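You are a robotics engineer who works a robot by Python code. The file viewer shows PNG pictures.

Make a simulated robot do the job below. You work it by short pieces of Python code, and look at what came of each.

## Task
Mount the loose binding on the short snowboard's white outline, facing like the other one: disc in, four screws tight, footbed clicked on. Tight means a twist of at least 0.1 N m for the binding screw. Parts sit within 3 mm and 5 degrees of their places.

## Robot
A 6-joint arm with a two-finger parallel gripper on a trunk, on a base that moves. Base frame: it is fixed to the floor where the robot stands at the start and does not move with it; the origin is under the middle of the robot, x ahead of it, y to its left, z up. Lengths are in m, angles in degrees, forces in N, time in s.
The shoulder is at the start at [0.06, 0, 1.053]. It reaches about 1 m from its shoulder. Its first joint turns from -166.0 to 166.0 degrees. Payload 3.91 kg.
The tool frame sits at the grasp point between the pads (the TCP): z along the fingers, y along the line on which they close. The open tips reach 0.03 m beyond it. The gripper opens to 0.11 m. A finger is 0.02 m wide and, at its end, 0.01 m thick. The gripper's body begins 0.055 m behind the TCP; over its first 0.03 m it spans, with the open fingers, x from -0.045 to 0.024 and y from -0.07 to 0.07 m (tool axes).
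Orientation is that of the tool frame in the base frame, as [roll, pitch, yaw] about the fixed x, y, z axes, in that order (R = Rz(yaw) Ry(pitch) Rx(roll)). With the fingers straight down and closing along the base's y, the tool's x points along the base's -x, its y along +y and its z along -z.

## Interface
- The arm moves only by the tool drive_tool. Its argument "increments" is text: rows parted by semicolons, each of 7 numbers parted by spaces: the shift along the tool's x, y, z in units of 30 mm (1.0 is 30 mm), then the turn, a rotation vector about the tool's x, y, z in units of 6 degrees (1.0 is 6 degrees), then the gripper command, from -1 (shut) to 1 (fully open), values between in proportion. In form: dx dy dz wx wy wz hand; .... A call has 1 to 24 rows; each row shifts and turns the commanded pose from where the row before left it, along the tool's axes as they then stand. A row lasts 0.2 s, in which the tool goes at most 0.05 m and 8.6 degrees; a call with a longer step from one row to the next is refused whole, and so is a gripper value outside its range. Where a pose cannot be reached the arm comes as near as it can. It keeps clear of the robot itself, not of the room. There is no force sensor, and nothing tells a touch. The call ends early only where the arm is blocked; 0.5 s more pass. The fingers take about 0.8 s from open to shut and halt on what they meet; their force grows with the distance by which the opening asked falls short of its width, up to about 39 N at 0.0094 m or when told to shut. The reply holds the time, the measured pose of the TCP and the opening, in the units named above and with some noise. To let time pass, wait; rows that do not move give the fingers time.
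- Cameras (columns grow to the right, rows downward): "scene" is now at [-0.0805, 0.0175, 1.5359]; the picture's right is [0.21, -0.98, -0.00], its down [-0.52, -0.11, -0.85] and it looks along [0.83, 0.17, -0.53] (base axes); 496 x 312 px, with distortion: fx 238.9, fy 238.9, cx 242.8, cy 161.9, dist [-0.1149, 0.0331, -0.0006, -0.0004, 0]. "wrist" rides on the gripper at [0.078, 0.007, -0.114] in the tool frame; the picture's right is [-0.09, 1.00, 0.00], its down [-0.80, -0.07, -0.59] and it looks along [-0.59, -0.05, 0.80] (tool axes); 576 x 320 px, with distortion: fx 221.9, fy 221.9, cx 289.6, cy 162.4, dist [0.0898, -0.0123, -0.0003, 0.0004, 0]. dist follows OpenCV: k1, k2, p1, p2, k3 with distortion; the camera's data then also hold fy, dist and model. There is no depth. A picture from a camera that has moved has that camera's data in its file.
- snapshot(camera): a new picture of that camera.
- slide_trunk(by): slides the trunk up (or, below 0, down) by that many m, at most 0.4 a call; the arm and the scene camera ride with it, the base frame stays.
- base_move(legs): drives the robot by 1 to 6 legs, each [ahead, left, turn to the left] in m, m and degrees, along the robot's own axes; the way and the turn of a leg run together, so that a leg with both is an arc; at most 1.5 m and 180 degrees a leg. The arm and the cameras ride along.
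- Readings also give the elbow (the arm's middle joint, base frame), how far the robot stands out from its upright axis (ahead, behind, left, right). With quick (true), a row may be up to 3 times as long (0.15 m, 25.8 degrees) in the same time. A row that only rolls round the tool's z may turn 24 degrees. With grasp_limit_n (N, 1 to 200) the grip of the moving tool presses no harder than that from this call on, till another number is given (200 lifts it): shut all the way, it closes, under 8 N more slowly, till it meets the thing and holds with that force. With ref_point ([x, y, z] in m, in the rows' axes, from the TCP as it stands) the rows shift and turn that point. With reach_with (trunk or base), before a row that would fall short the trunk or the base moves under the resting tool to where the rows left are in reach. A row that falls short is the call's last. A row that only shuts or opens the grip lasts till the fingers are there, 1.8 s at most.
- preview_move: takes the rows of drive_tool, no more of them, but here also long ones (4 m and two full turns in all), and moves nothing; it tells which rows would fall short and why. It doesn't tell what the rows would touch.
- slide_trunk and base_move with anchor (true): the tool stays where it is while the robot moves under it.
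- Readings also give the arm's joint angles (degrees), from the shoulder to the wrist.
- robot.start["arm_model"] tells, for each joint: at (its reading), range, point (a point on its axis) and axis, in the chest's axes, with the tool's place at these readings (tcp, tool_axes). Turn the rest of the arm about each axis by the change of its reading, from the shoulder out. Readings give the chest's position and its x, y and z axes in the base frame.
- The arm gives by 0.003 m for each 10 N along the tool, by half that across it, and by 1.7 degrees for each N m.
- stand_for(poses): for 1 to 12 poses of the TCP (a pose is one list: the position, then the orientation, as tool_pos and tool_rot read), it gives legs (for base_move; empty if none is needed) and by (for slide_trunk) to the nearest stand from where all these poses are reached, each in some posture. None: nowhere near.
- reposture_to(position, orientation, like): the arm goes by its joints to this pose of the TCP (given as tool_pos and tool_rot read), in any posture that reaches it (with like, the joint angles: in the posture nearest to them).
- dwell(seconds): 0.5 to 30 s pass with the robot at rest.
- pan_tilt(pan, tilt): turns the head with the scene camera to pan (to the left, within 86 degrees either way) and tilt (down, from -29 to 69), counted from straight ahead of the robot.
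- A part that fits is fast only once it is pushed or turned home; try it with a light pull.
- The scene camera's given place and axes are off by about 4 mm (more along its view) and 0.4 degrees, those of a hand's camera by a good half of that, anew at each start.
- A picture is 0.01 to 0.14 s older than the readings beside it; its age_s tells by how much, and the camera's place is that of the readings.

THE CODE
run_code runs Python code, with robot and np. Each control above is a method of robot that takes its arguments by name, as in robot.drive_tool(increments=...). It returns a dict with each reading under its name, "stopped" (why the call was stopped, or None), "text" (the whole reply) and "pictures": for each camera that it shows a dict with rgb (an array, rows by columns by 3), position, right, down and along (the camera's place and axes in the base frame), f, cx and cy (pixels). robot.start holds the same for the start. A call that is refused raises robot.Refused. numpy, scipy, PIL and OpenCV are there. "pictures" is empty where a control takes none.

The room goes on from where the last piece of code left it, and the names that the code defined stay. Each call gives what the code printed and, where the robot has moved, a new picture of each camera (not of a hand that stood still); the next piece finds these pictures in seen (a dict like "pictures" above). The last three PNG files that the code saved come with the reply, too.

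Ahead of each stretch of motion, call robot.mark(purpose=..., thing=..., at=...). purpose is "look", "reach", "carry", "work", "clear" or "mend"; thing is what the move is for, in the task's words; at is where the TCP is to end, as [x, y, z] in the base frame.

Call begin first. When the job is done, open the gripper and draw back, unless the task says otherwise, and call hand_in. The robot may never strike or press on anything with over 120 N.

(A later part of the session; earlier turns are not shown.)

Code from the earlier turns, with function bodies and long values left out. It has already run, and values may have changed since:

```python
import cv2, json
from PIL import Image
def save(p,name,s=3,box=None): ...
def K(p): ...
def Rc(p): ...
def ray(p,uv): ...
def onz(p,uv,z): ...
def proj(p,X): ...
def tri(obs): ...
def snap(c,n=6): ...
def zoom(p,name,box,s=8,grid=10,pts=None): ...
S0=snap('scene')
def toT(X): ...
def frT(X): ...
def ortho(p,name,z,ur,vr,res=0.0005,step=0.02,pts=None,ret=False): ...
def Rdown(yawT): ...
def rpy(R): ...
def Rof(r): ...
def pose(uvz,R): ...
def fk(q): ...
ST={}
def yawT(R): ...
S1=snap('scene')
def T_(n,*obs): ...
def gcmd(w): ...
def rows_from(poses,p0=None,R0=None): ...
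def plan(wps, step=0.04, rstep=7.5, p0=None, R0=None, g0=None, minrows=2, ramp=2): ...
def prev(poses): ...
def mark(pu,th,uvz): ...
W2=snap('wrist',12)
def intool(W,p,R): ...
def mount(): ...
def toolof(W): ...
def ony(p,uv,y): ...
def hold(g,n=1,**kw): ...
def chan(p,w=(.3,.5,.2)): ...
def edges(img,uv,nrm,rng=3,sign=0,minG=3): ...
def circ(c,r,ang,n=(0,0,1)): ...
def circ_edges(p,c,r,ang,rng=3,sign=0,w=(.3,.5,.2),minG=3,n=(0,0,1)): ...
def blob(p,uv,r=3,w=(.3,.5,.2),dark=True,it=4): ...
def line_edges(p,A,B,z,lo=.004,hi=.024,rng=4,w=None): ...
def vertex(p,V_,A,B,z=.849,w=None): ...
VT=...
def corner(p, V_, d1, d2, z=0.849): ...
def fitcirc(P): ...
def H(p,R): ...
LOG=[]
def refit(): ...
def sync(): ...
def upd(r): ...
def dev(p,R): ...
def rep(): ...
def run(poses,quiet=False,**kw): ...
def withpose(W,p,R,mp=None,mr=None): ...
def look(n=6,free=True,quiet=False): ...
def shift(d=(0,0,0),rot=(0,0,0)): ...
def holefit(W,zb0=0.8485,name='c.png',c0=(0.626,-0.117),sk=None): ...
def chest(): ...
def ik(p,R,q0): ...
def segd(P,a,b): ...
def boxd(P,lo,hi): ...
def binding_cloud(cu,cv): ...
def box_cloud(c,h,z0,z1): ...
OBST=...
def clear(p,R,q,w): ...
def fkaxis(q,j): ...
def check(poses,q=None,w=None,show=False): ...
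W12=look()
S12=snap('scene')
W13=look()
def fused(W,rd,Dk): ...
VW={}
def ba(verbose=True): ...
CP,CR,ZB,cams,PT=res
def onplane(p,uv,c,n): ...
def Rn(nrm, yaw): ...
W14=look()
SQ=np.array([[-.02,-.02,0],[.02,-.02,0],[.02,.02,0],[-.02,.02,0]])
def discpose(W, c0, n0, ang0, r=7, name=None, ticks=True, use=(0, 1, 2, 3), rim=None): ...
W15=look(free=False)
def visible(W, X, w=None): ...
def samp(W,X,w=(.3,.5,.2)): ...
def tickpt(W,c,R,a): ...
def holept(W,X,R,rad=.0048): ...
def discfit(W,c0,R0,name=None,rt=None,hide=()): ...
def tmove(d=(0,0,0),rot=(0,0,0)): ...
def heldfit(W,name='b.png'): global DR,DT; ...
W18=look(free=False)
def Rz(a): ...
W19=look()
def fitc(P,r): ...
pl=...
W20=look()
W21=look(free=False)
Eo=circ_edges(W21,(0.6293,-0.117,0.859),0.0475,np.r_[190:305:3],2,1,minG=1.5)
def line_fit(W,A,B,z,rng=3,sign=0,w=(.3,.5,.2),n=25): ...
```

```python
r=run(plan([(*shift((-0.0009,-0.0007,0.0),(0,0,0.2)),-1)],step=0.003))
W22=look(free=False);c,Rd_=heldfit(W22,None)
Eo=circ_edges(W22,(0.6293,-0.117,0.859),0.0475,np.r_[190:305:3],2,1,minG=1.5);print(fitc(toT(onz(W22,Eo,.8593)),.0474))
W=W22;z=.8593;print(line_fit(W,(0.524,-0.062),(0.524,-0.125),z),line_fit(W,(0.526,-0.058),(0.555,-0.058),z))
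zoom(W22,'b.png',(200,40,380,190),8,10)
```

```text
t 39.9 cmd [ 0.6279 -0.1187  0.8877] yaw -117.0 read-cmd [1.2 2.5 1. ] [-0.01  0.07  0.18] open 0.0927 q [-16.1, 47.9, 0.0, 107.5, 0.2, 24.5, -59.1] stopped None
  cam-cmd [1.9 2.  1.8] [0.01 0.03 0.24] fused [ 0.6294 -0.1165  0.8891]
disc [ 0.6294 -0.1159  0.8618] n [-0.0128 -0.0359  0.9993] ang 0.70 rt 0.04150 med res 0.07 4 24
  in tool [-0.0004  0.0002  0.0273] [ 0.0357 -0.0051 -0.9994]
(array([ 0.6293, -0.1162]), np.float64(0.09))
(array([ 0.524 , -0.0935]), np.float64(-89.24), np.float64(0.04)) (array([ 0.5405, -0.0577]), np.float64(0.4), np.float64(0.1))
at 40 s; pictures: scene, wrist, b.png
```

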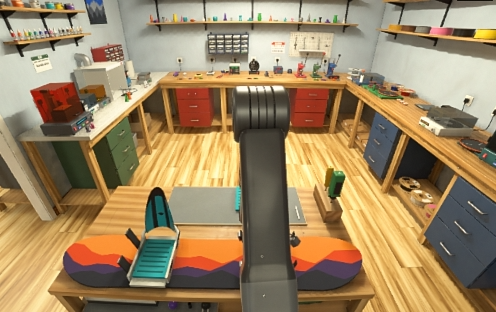

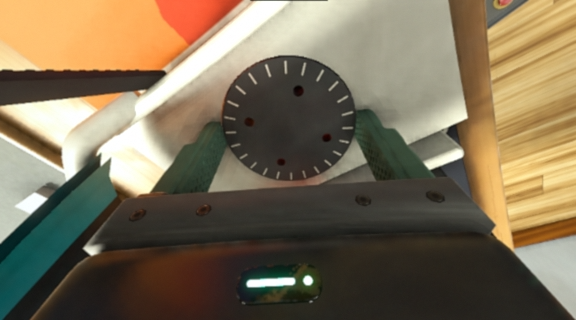

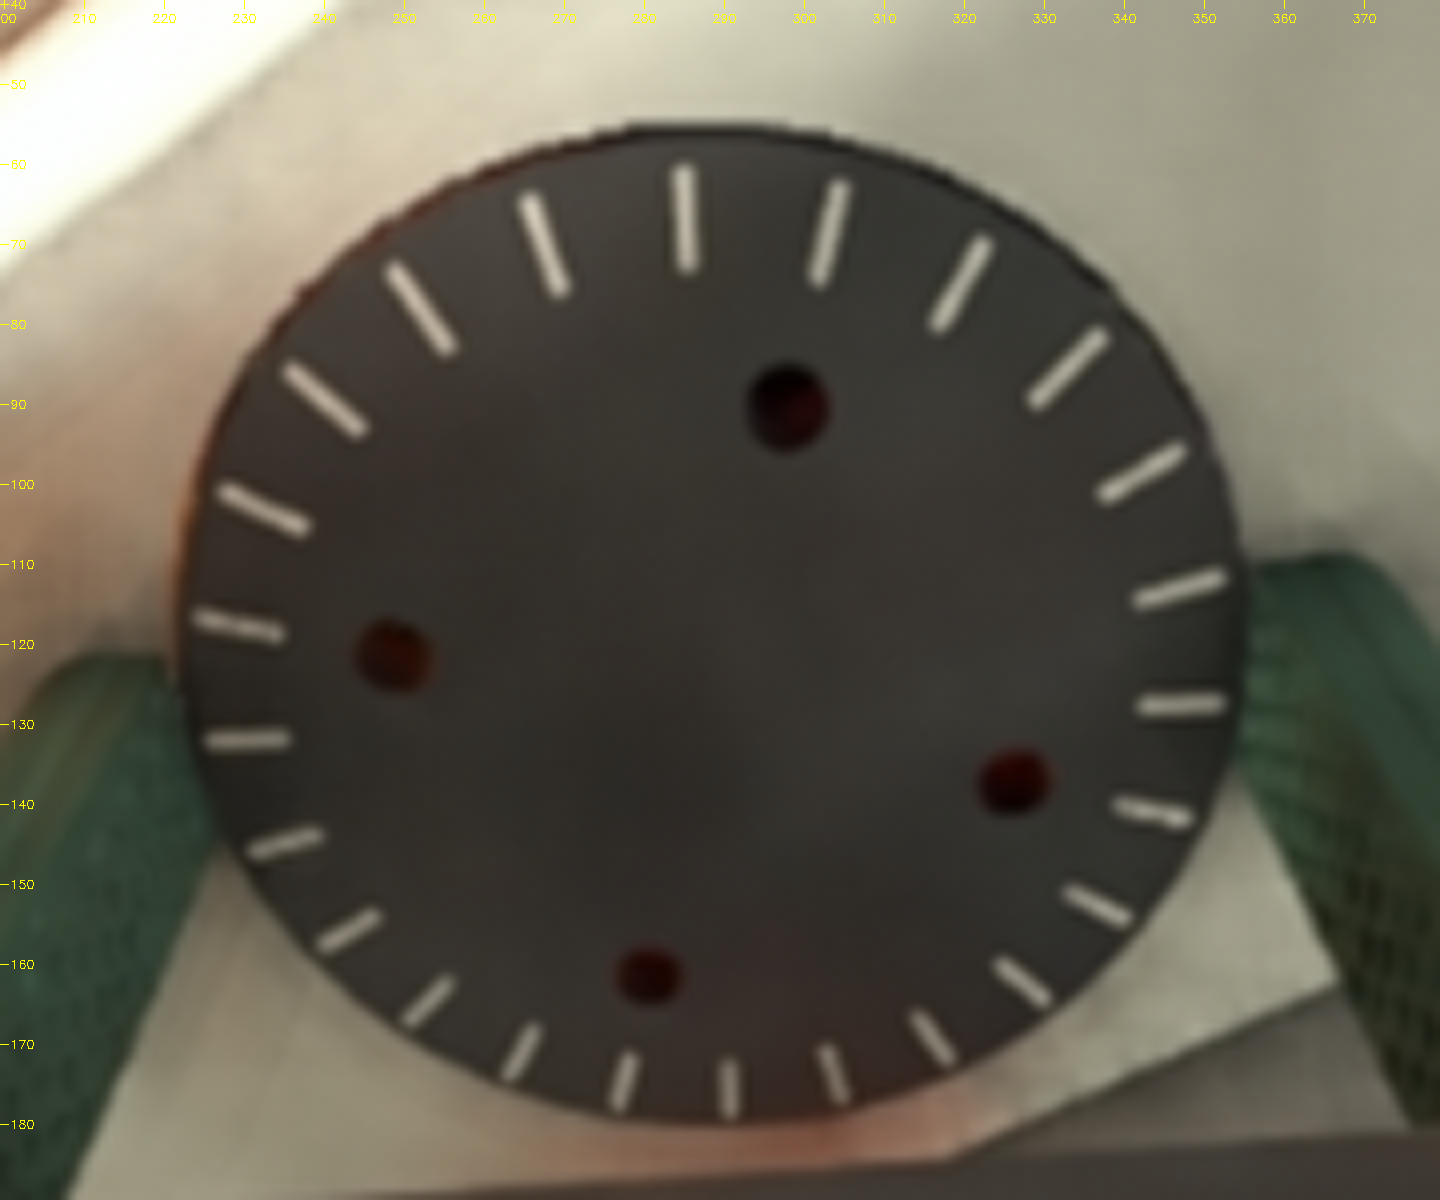

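```python
p_,R_=tmove((0.0007,-0.0002,0),(0,0,0.15))
r=run([(frT(p_),R_,-1.0)]*3+[(frT(p_),R_,gcmd(0.099))])
W23=look(free=False);c,Rd_=heldfit(W23,None)
W=W23;z=.8593;print(line_fit(W,(0.524,-0.062),(0.524,-0.125),z),line_fit(W,(0.526,-0.058),(0.555,-0.058),z))
zoom(W23,'b.png',(200,40,380,190),8,10)
```

```text
STOPPED clock: 41.4
tool_pos: [0.6395, 0.0137, 0.8878]
tool_rot: [-179.8, 0.0, -105.3]
opening: 0.0987
joint angles: [-16.0, 47.8, 0.0, 107.7, -0.2, 24.3, -58.4]
elbow: [0.5202, 0.0483, 1.4422]
joints allow a turn about the tool's z of: [230.0, -110.0]
trunk travel left (down, up): [-0.532, 0.008]
robot x, y, heading: [0.1841, -0.0314, 0.3]
stands out: [0.518, 0.28, 0.28, 0.28]
chest position: [0.1873, -0.0323, 1.1162]
chest axes: [[1.0, 0.0013, -0.0011], [-0.0013, 1.0, -0.0004], [0.0011, 0.0004, 1.0]]
head pan, tilt: [11.9, 32.2]
stopped in row 4: the arm was blocked; the commanded pose is now the measured one
t 41.4 cmd [ 0.6278 -0.1194  0.8877] yaw -117.1 read-cmd [0.8 1.  0.1] [-0.19 -0.06 -0.07] open 0.0987 q [-16.0, 47.8, 0.0, 107.7, -0.2, 24.3, -58.4] stopped stopped in row 4: the arm was blocked; the commanded pose is now the measured one
  cam-cmd [ 1.4 -1.7  3.2] [-0.15  0.13 -0.02] fused [ 0.6288 -0.1198  0.8893]
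disc [ 0.6301 -0.1191  0.8573] n [0.0031 0.0055 1.    ] ang 0.13 rt 0.04150 med res 0.08 4 24
  in tool [-0.0012 -0.0008  0.032 ] [-0.0058 -0.0017 -1.    ]
(array([ 0.5246, -0.0938]), np.float64(-89.4), np.float64(0.03)) (array([ 0.5407, -0.0598]), np.float64(0.02), np.float64(0.09))
at 42 s; pictures: scene, wrist, b.png
```

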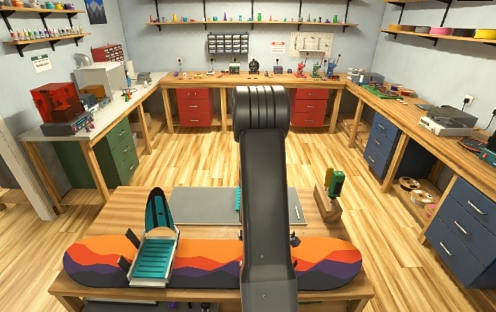

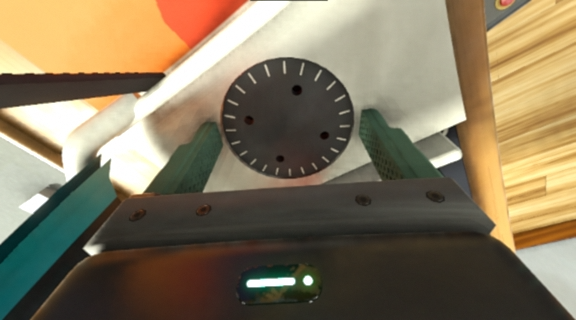

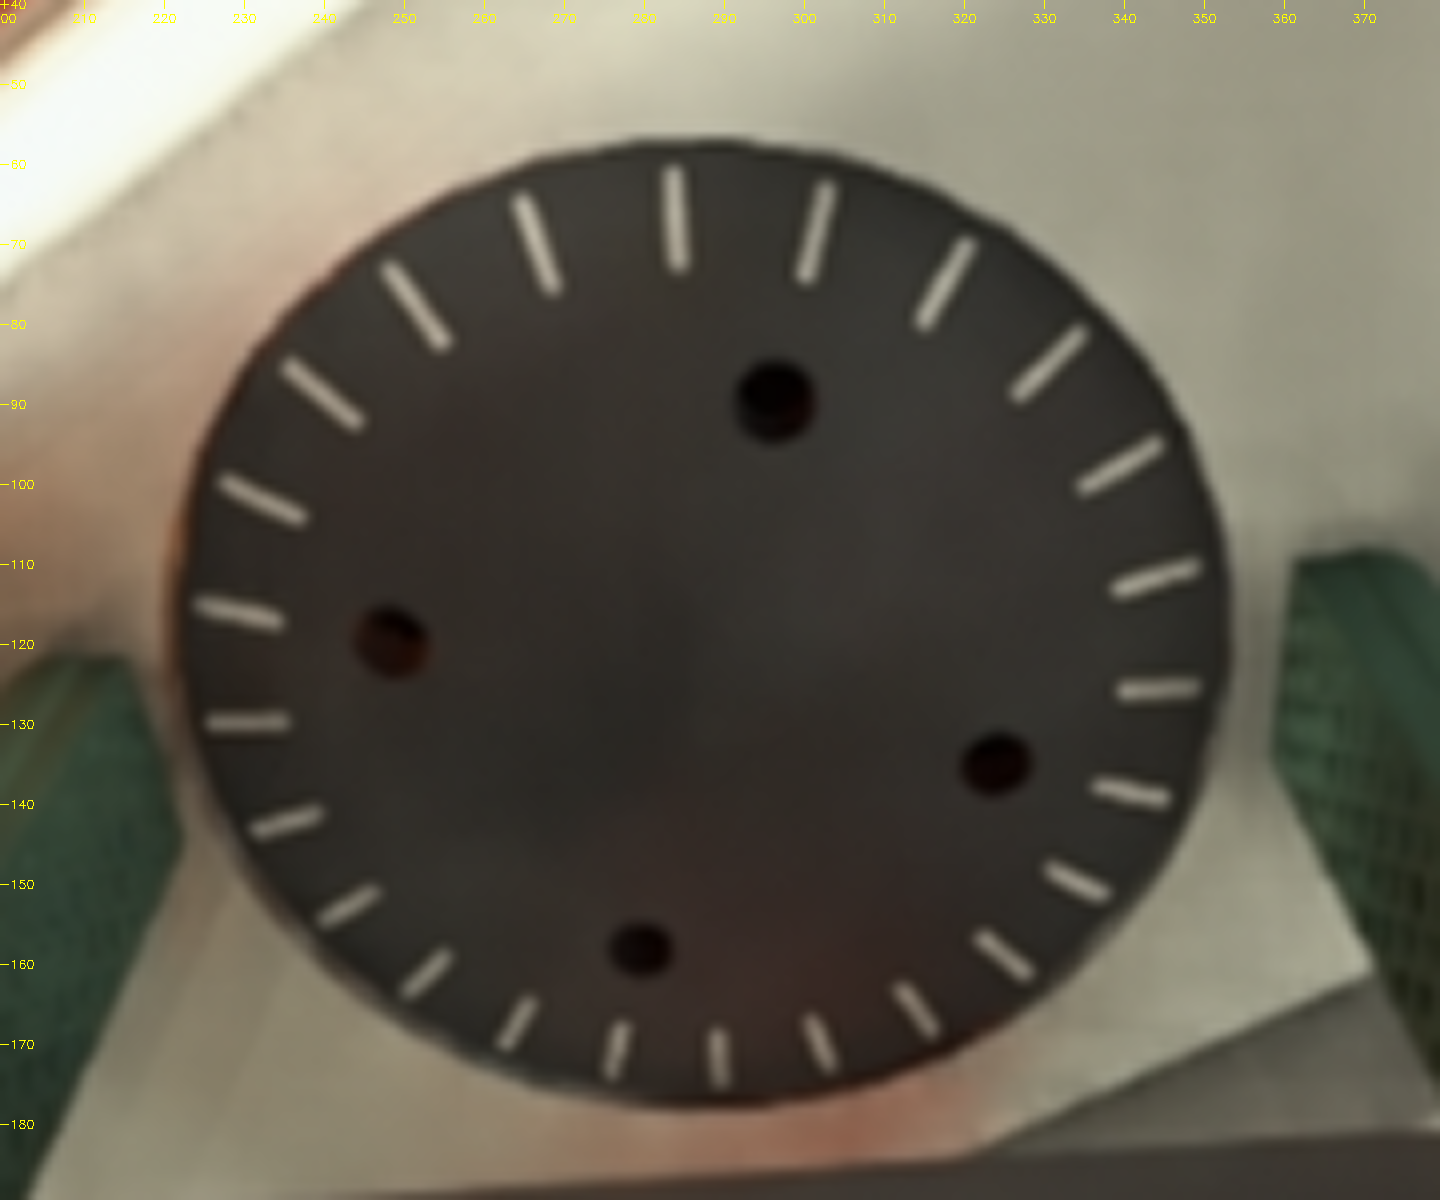

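```python
def rebase(p,R):
    LOG.clear();ST['D']=np.eye(4);ST['C0']=H(p,R);sync()
rebase(frT((0.6287,-0.1186,0.8888)),W23['tR']);LOG.append((np.eye(4),[(ST['p'].copy(),ST['R'].copy())],1.5))
def crop(W,c,h,s=14):
    im=W['rgb'][max(c[1]-h,0):c[1]+h,max(c[0]-h,0):c[0]+h];im=cv2.resize(im,(2*h*s,2*h*s),interpolation=cv2.INTER_CUBIC);return im
def montage(items,name,h=20,s=12,cols=3):
    ims=[]
    for W,c in items:
        im=crop(W,c,h,s).copy()
        for k in range(-h,h,1):
            if (c[0]+k)%5==0: cv2.putText(im,str(c[0]+k),(int((k+h+.5)*s)-12,14),0,.38,(255,0,0),1);cv2.line(im,(int((k+h+.5)*s),16),(int((k+h+.5)*s),22),(255,0,0),1)
            if (c[1]+k)%5==0: cv2.putText(im,str(c[1]+k),(8,int((k+h+.5)*s)+4),0,.38,(255,0,0),1);cv2.line(im,(0,int((k+h+.5)*s)),(6,int((k+h+.5)*s)),(255,0,0),1)
        ims.append(im)
    while len(ims)%cols: ims.append(np.zeros_like(ims[0]))
    Image.fromarray(np.vstack([np.hstack(ims[i:i+cols]) for i in range(0,len(ims),cols)])).save(name)
montage([(W18,(437,162)),(W14,(449,162)),(W15,(449,162)),(W13,(379,166)),(W12,(290,178)),(W2,(328,121))],'a.png')
```

```text
at 42 s; pictures: a.png
```

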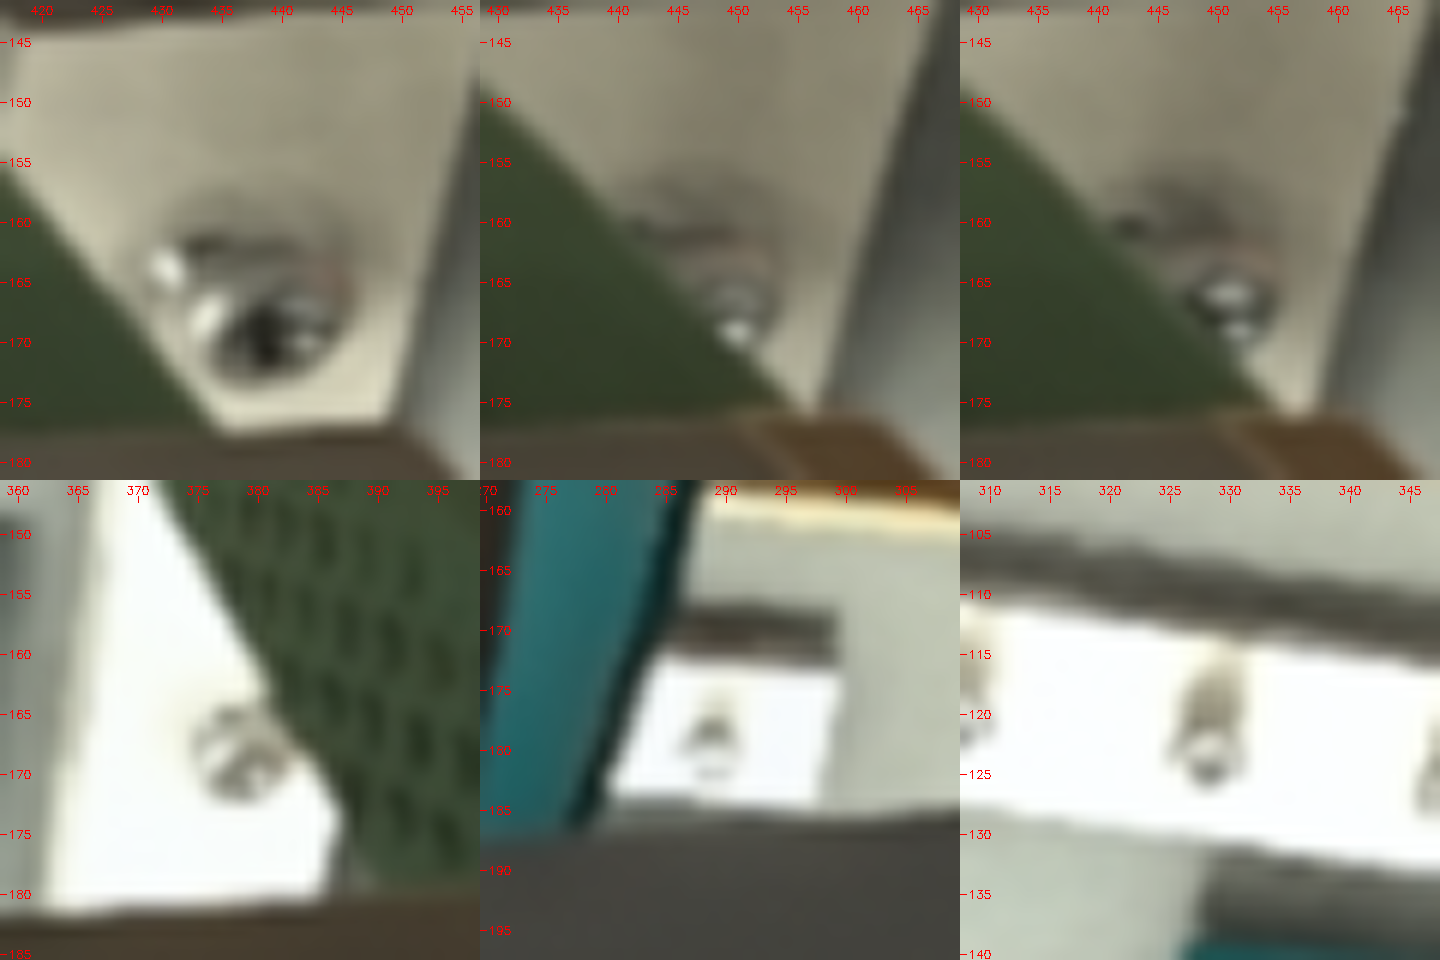

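```python
def onu(p,uv,u): return onplane(p,uv,(u,0,0),np.array([1.,0,0]))
def onv(p,uv,v): return onplane(p,uv,(0,v,0),np.array([0,1.,0]))
print('adjuster (loose, S1)',onu(S1,[(163.5,177),(165.5,186),(157,155)],0.905))
print('adjuster W13 near face',onv(VW[13],[(476,158),(467,173),(503,207),(521,190),(489,156)],-0.117-0.011))
print('heel cup W13',onv(VW[13],[(461,170)],-0.117))
print('top',T_('hb top',(S12,(153.3,172.3)),(S0,(183.5,148.7))))
for n,a,b in [('screw4',(W18,(439,169.3)),(VW[2],(307,120.7))),('screw2',(VW[13],(378.7,168.8)),(VW[2],(349,126.7)))]: T_(n,a,b)
T_('screw1',(W12,(288.8,179.5)),(VW[1],(505.7,152.3)))
OBST['bind']=binding_cloud(.6292,-.1168)
for v in (-0.047,-0.083,-0.119,-0.155):
    for yaw in (20,-25,-60,-90,90,60,180):
        R=Rdown(yaw);p=frT((0.853,v,0.892));q,e=ik(p,R,[-12,60,0,60,0,60,180-11.9-(yaw%360 if yaw%360>10 else yaw)+12])
        print(v,yaw,np.round(q[6]),clear(p,R,q,.025)['bind'],end=' | ')
    print()
```

```text
adjuster (loose, S1) [[0.905  0.2981 0.9538]
 [0.905  0.2981 0.906 ]
 [0.905  0.305  1.0612]]
adjuster W13 near face [[ 0.7768 -0.128   0.9111]
 [ 0.7983 -0.128   0.9334]
 [ 0.7982 -0.128   0.9767]
 [ 0.7724 -0.128   0.959 ]
 [ 0.7637 -0.128   0.9092]]
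heel cup W13 [[ 0.7898 -0.117   0.916 ]]
hb top [0.7749 0.277  1.066 ] [ 0.33  0.39 -0.27 -0.34]
top [0.7749 0.277  1.066 ]
screw4 [ 0.8523 -0.1557  0.8667] [ 0.02 -0.05  0.02  0.02]
screw2 [ 0.8521 -0.0834  0.865 ] [-0.02  0.06 -0.04 -0.04]
screw1 [ 0.8459 -0.0501  0.8648] [-0.2   0.92 -0.16 -0.92]
-0.047 20 169.0 ('body', np.float64(0.034)) | -0.047 -25 -146.0 ('body2', np.float64(0.009)) | -0.047 -60 -111.0 ('body2', np.float64(0.016)) | -0.047 -90 -81.0 ('cam', np.float64(0.009)) | -0.047 90 99.0 ('body2', np.float64(0.009)) | -0.047 60 129.0 ('body2', np.float64(0.026)) | -0.047 180 9.0 ('cam', np.float64(-0.008)) | 
-0.083 20 166.0 ('body', np.float64(0.022)) | -0.083 -25 -149.0 ('body', np.float64(-0.006)) | -0.083 -60 -114.0 ('body', np.float64(-0.002)) | -0.083 -90 -84.0 ('body2', np.float64(-0.006)) | -0.083 90 96.0 ('body', np.float64(-0.011)) | -0.083 60 126.0 ('body2', np.float64(0.0)) | -0.083 180 6.0 ('cam', np.float64(-0.023)) | 
-0.119 20 163.0 ('body', np.float64(0.01)) | -0.119 -25 -152.0 ('body', np.float64(0.009)) | -0.119 -60 -117.0 ('body2', np.float64(-0.014)) | -0.119 -90 -87.0 ('body', np.float64(-0.011)) | -0.119 90 93.0 ('body', np.float64(-0.011)) | -0.119 60 123.0 ('body2', np.float64(-0.018)) | -0.119 180 3.0 ('cam', np.float64(-0.023)) | 
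-0.155 20 159.0 ('body', np.float64(-0.003)) | -0.155 -25 -156.0 ('fore', np.float64(0.016)) | -0.155 -60 -121.0 ('body2', np.float64(0.004)) | -0.155 -90 -91.0 ('body', np.float64(-0.007)) | -0.155 90 89.0 ('body2', np.float64(-0.002)) | -0.155 60 119.0 ('body', np.float64(0.0)) | -0.155 180 -1.0 ('cam', np.float64(-0.023)) |
at 42 s; pictures: none, as the robot has not moved
```

```python
OBST['bind']=np.r_[binding_cloud(.6292,-.1168),[(.80,-.117+dv,z) for dv in(-.012,0,.012) for z in np.linspace(.925,.98,6)]]
mark('clear','disc',(0.625,-0.125,1.03))
pl=plan([((0.6287,-0.1186,0.96),None,gcmd(.1)),((0.625,-0.125,1.03),Rdown(243),gcmd(.09))],step=0.035)
check(pl);r=run(pl,grasp_limit_n=200)
W24=look();save(W24,'a.png',3)
c,Rd_=discfit(W24,(0.6295,-0.117,0.8575),Rz(.3),'b.png',rt=.0415)
ortho(W24,'o1.png',0.8496,(0.48,0.80),(-0.26,0.2),0.0003,0.02);
```

```text
clearance {'bind': ('fing', 0.02, 0), 'other': ('wrist', 0.236, 0), 'green': ('body2', 0.288, 3), 'yellow': ('body2', 0.363, 0)} end q [-15.   28.3   0.  105.1   0.1  46.6 -59.9]
t 43.8 cmd [ 0.625 -0.125  1.03 ] yaw -117.0 read-cmd [ 0.1 -0.5  0.5] [-0.05 -0.09 -0.2 ] open 0.0902 q [-15.1, 28.2, 0.0, 105.2, -0.1, 46.5, -59.5] stopped None
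  cam-cmd [ 0.3 -1.1  0.4] [-0.02 -0.12 -0.16] fused [ 0.6251 -0.1255  1.0303]
disc [ 0.6297 -0.1184  0.856 ] n [ 0.0002 -0.0147  0.9999] ang 0.23 rt 0.04150 med res 0.1 4 24
  in tool [-0.0084 -0.0005  0.1744] [ 0.0127 -0.0086 -0.9999]
at 44 s; pictures: scene, wrist, a.png, b.png, o1.png
```

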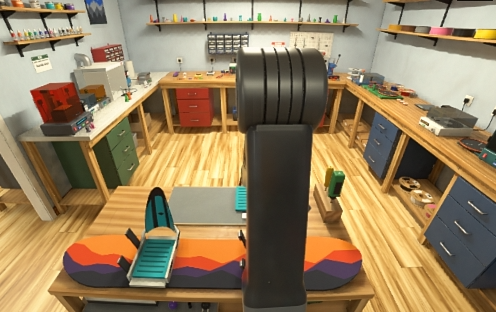

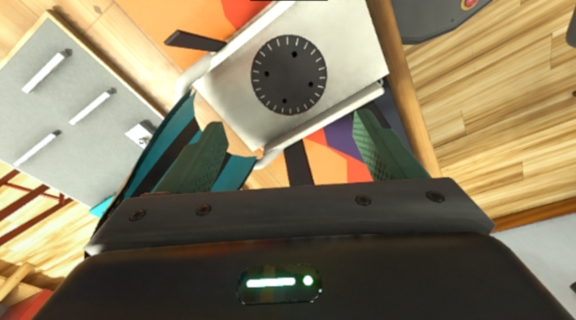

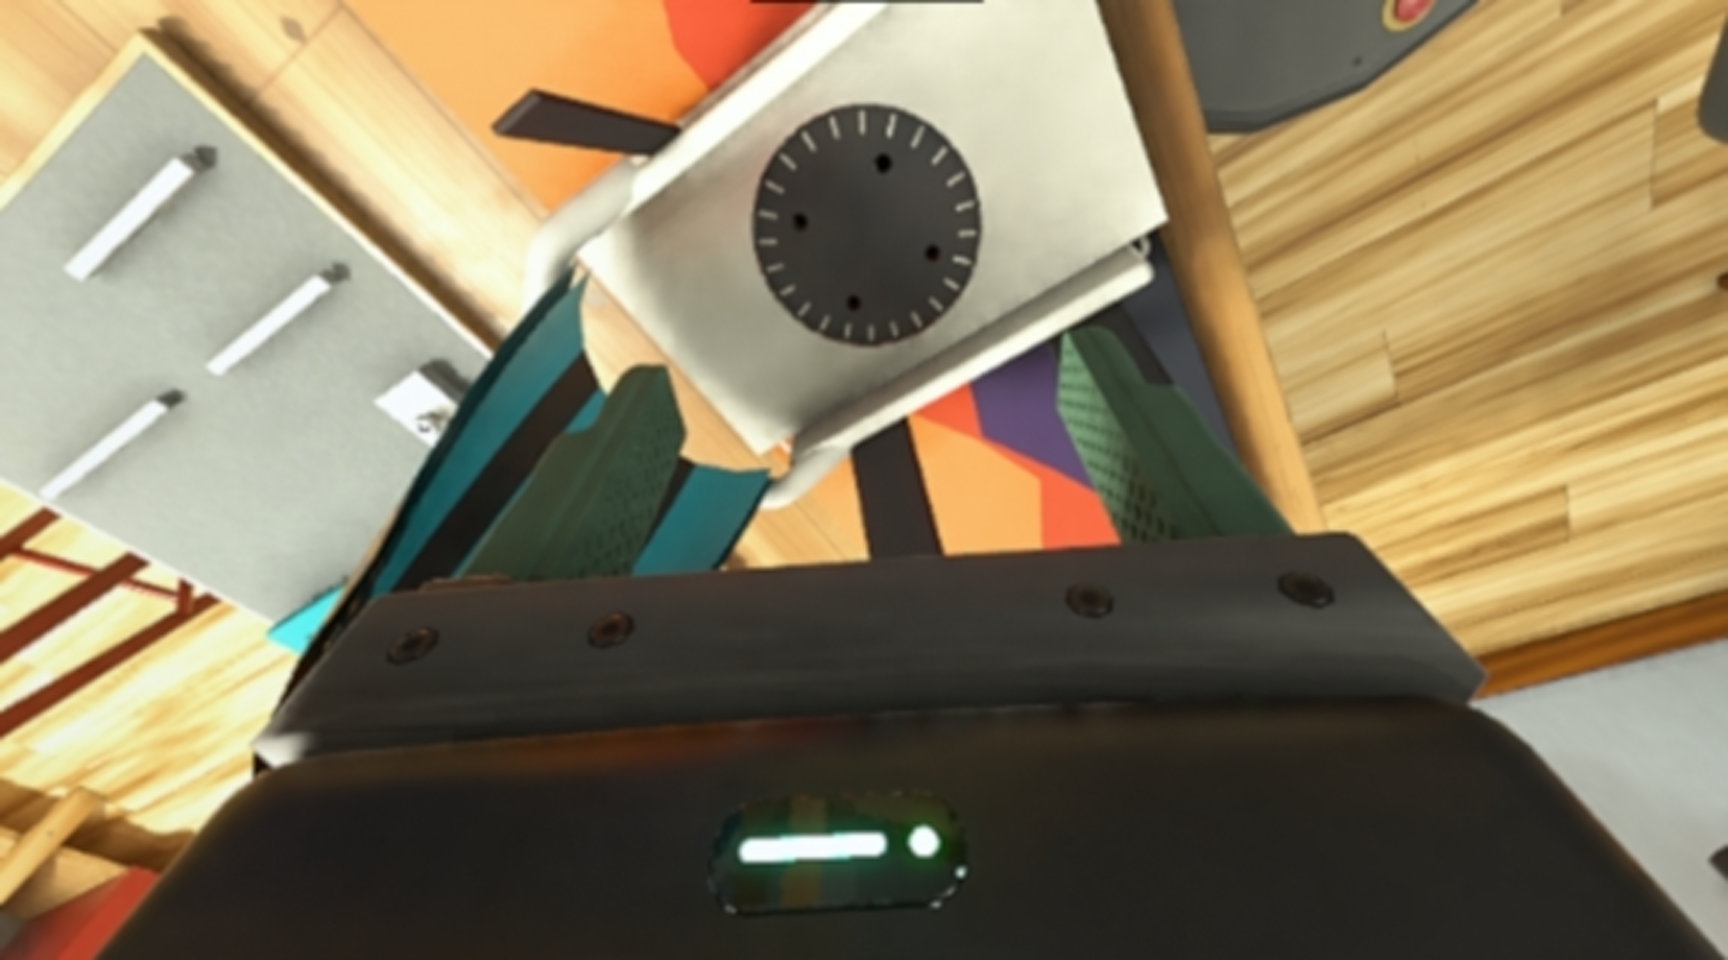

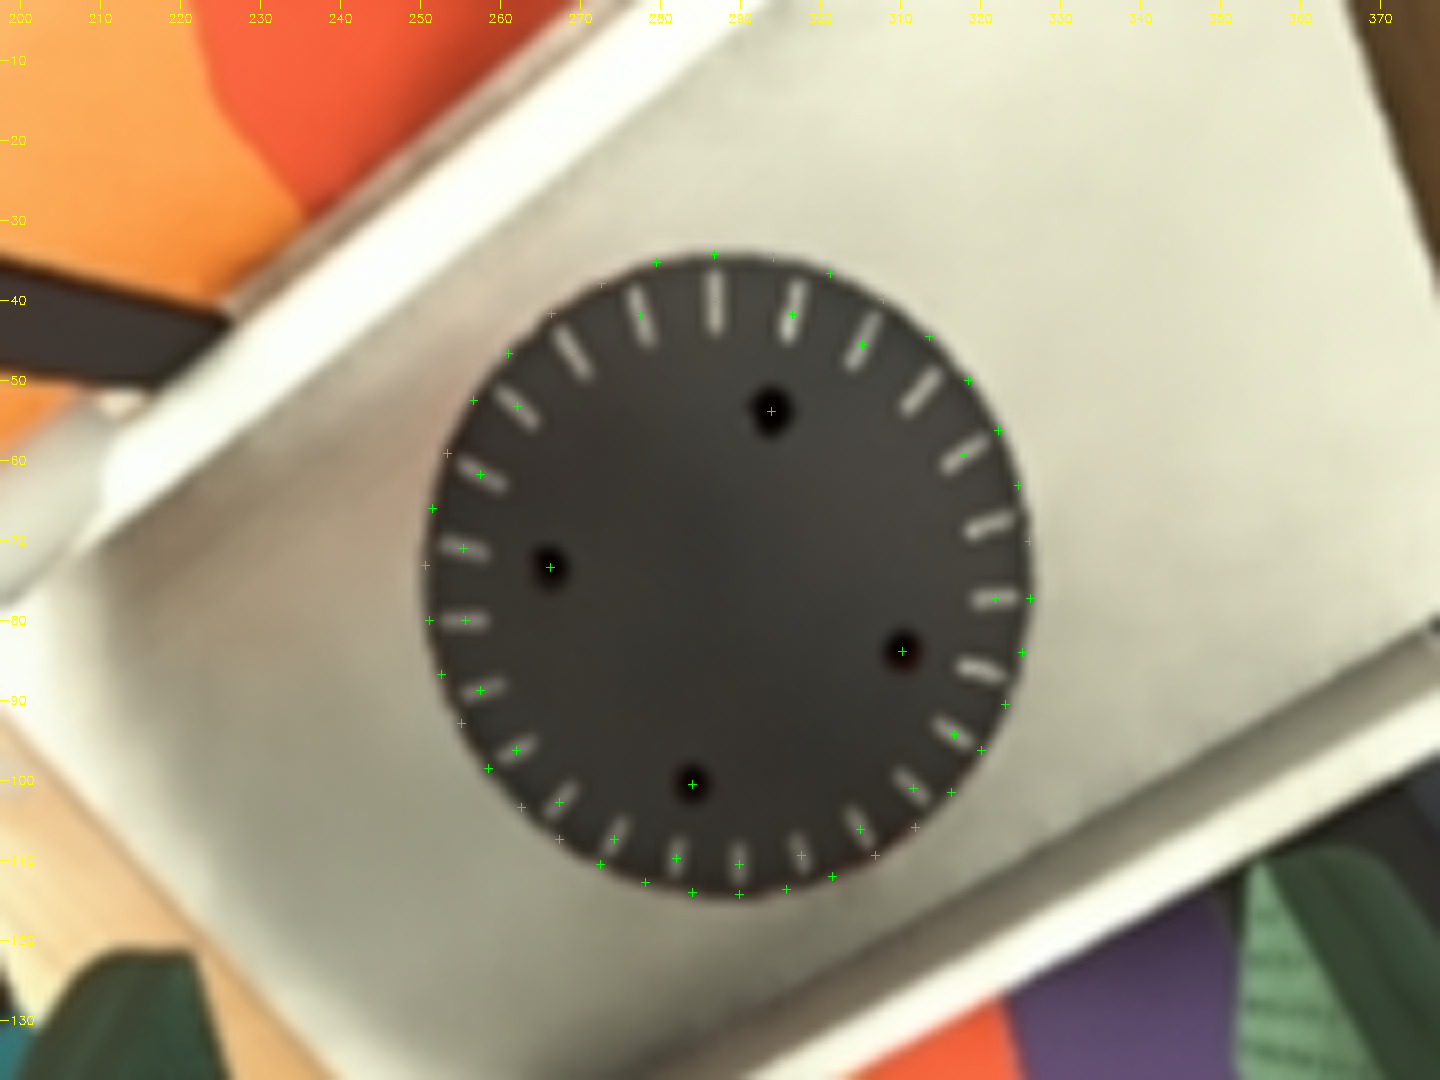

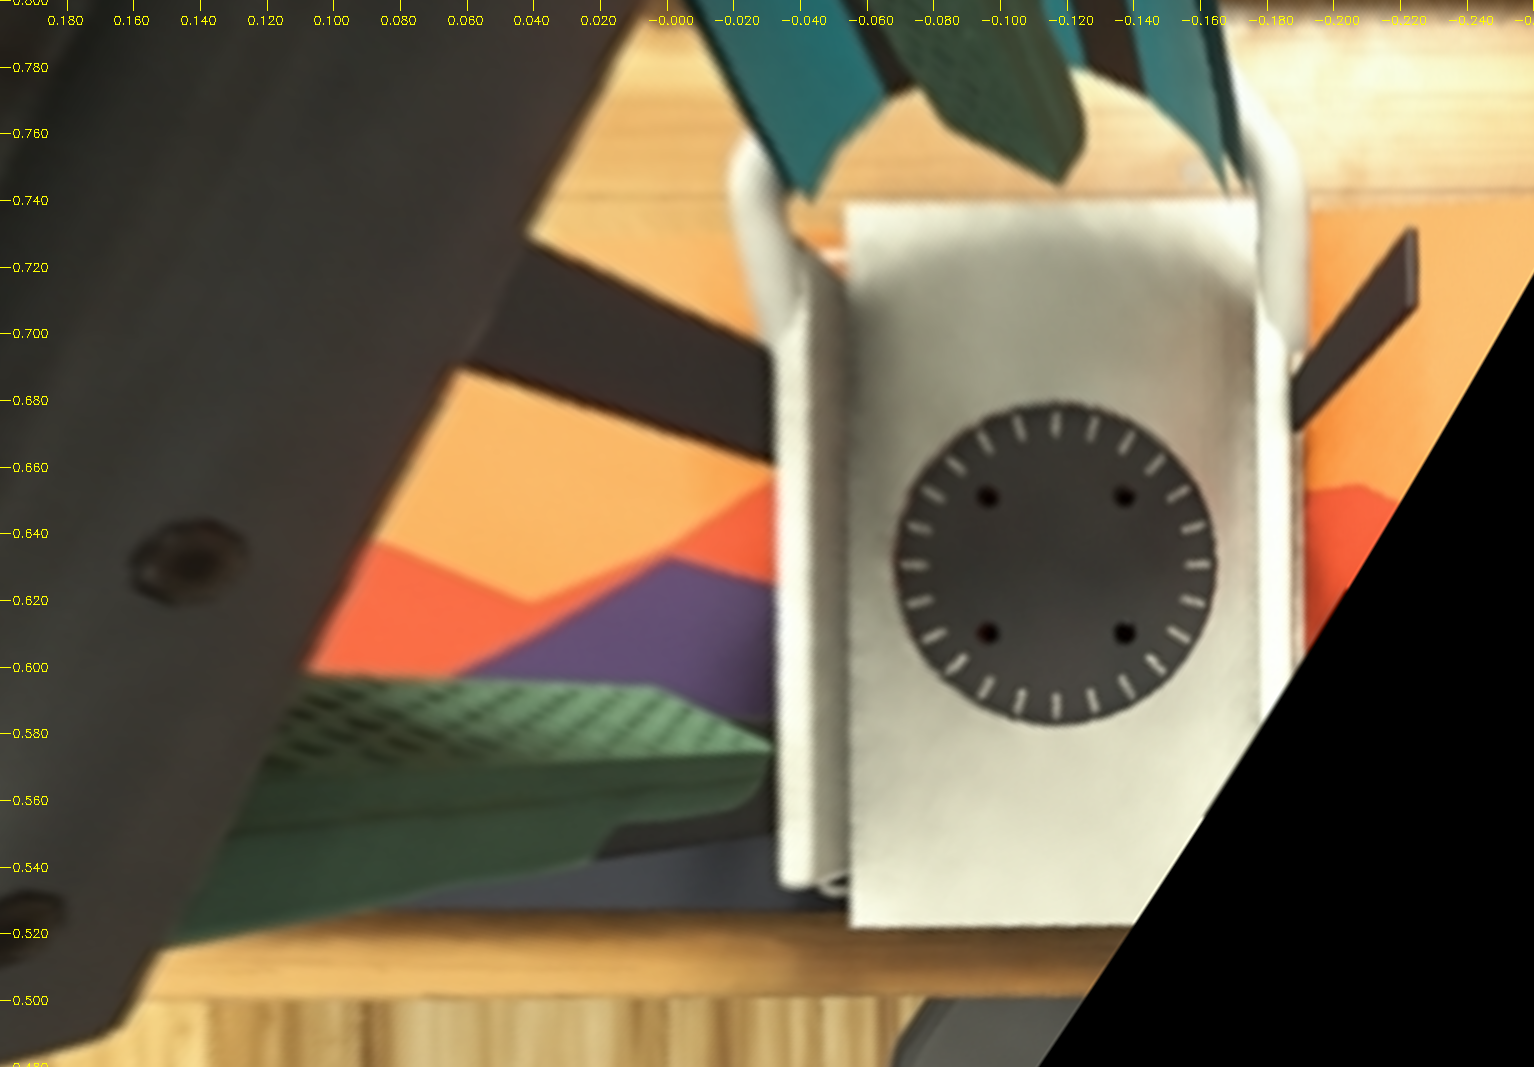

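```python
def seg_edges(p,A,B,z,w,rng=3,n=14):
    return line_fit(p,A,B,z,rng,0,w,n)
def vtx(p,A1,A2,B1,B2,w,z=0.8496):
    a=line_fit(p,A1,A2,z,2.5,0,w,14);b=line_fit(p,B1,B2,z,2.5,0,w,14)
    da=np.array([np.cos(np.radians(a[1])),np.sin(np.radians(a[1]))]);db=np.array([np.cos(np.radians(b[1])),np.sin(np.radians(b[1]))])
    s=np.linalg.solve(np.c_[da,-db],b[0]-a[0]);return a[0]+s[0]*da,a[2],b[2]
FV={'purple':((0.630,0.005),(0.619,0.027),(0.631,-0.005),(0.627,-0.022),(1,0,0)),
    'valley':((0.621,0.046),(0.632,0.072),(0.6215,0.037),(0.641,-0.002),(0,1,0)),
    'right':((0.6525,-0.195),(0.654,-0.205),(0.653,-0.211),(0.650,-0.218),(0,1,0))}
for k,v in FV.items():
    for n,W in (('12',VW[12]),('1',VW[1]),('19',W19),('24',W24)):
        if (k=='right') or n in('12','24'):
            try: print(k,n,vtx(W,*v))
            except Exception as e: print(k,n,e)
uh=[holept(W24,X,np.eye(3)) for X in c+SQ@Rd_.T];P=toT(onz(W24,uh,0.8572));print(P,P.mean(0))
print(np.mean([PT['I%d'%i] for i in range(4)],0))
```

```text
purple 12 (array([0.6336, 0.0003]), np.float64(0.05), np.float64(0.05))
purple 24 (array([ 0.6334, -0.0008]), np.float64(0.1), np.float64(0.07))
valley 12 (array([0.6196, 0.0417]), np.float64(0.06), np.float64(0.24))
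valley 24 (array([0.619 , 0.0409]), np.float64(0.0), np.float64(0.28))
right 12 (array([ 0.6556, -0.2068]), np.float64(0.39), np.float64(0.04))
right 1 (array([ 0.6557, -0.2074]), np.float64(0.05), np.float64(0.05))
right 19 (array([ 0.6552, -0.2087]), np.float64(0.11), np.float64(0.02))
right 24 (array([ 0.6551, -0.2077]), np.float64(0.07), np.float64(0.05))
[[ 0.6094 -0.1386  0.8572]
 [ 0.6492 -0.1386  0.8572]
 [ 0.6492 -0.0986  0.8572]
 [ 0.6095 -0.0988  0.8572]] [ 0.6293 -0.1187  0.8572]
[ 0.6298 -0.1161  0.8496]
at 44 s; pictures: none, as the robot has not moved
```

```python
z=.8593;print(line_fit(W24,(0.524,-0.065),(0.524,-0.125),z),line_fit(W24,(0.735,-0.065),(0.735,-0.085),z),line_fit(W24,(0.525,-0.059),(0.535,-0.059),z),line_fit(W24,(0.722,-0.059),(0.733,-0.059),z))
mark('mend','loose binding',(0.6045,-0.0535,0.891))
pl=plan([((0.606,-0.056,0.995),Rdown(190),gcmd(.035)),((0.6045,-0.0535,0.945),Rdown(180.4),gcmd(.03)),((0.6045,-0.0535,0.905),Rdown(180.4),gcmd(.028))],step=0.03)
check(pl,show=False);r=run(pl)
W25=look();save(W25,'a.png',3)
def boardref(W):
    d=[]
    for k in ('R1','P1','G1'):
        V_,A,B,vs,w=VT[k];o=PT[k][:2]-np.array(V_);r=vertex(W,PT[k][:2],np.array(A)+o,np.array(B)+o,z=.8496,w=w)
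        if r is not None and r[2]<.0002: d.append(r[1]-PT[k][:2]);print(k,np.round(d[-1]*1e3,2),end=' ')
    print();return np.mean(d,0)
boardref(W25);c,Rd_=discfit(W25,(0.6295,-0.118,0.857),Rz(.3),'b.png',rt=.0415)
ortho(W25,'o1.png',0.880,(0.52,0.70),(-0.12,0.0),0.0002,0.01);
```

```text
(array([ 0.5242, -0.0951]), np.float64(-89.49), np.float64(0.06)) (array([ 0.7342, -0.0751]), np.float64(-89.55), np.float64(0.07)) (array([ 0.5301, -0.0594]), np.float64(0.04), np.float64(0.09)) (array([ 0.7277, -0.058 ]), np.float64(-0.18), np.float64(0.07))
clearance {'bind': ('fing', 0.007, 9), 'other': ('body', 0.17, 11), 'green': ('body2', 0.298, 0), 'yellow': ('body', 0.376, 0)} end q [-26.3  44.2   0.  111.7   0.1  24.   14. ]
t 46.8 cmd [ 0.6045 -0.0535  0.905 ] yaw -179.6 read-cmd [ 0.5 -0.3  0. ] [ 0.  -0.3  0.1] open 0.0286 q [-26.4, 44.2, 0.0, 112.0, -0.2, 23.6, 14.2] stopped None
  cam-cmd [-0.5  0.3 -0.3] [-0.08 -0.14  0.21] fused [ 0.6045 -0.0535  0.9049]
R1 [-0.12 -0.74] P1 [ 0.02 -0.46] G1 [ 0.03 -0.41] 
disc [ 0.6309 -0.1188  0.856 ] n [0.0041 0.011  0.9999] ang 0.07 rt 0.04150 med res 0.09 2 14
  in tool [-0.0257 -0.0655  0.049 ] [-0.0074  0.0101 -0.9999]
at 47 s; pictures: scene, wrist, a.png, b.png, o1.png
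```

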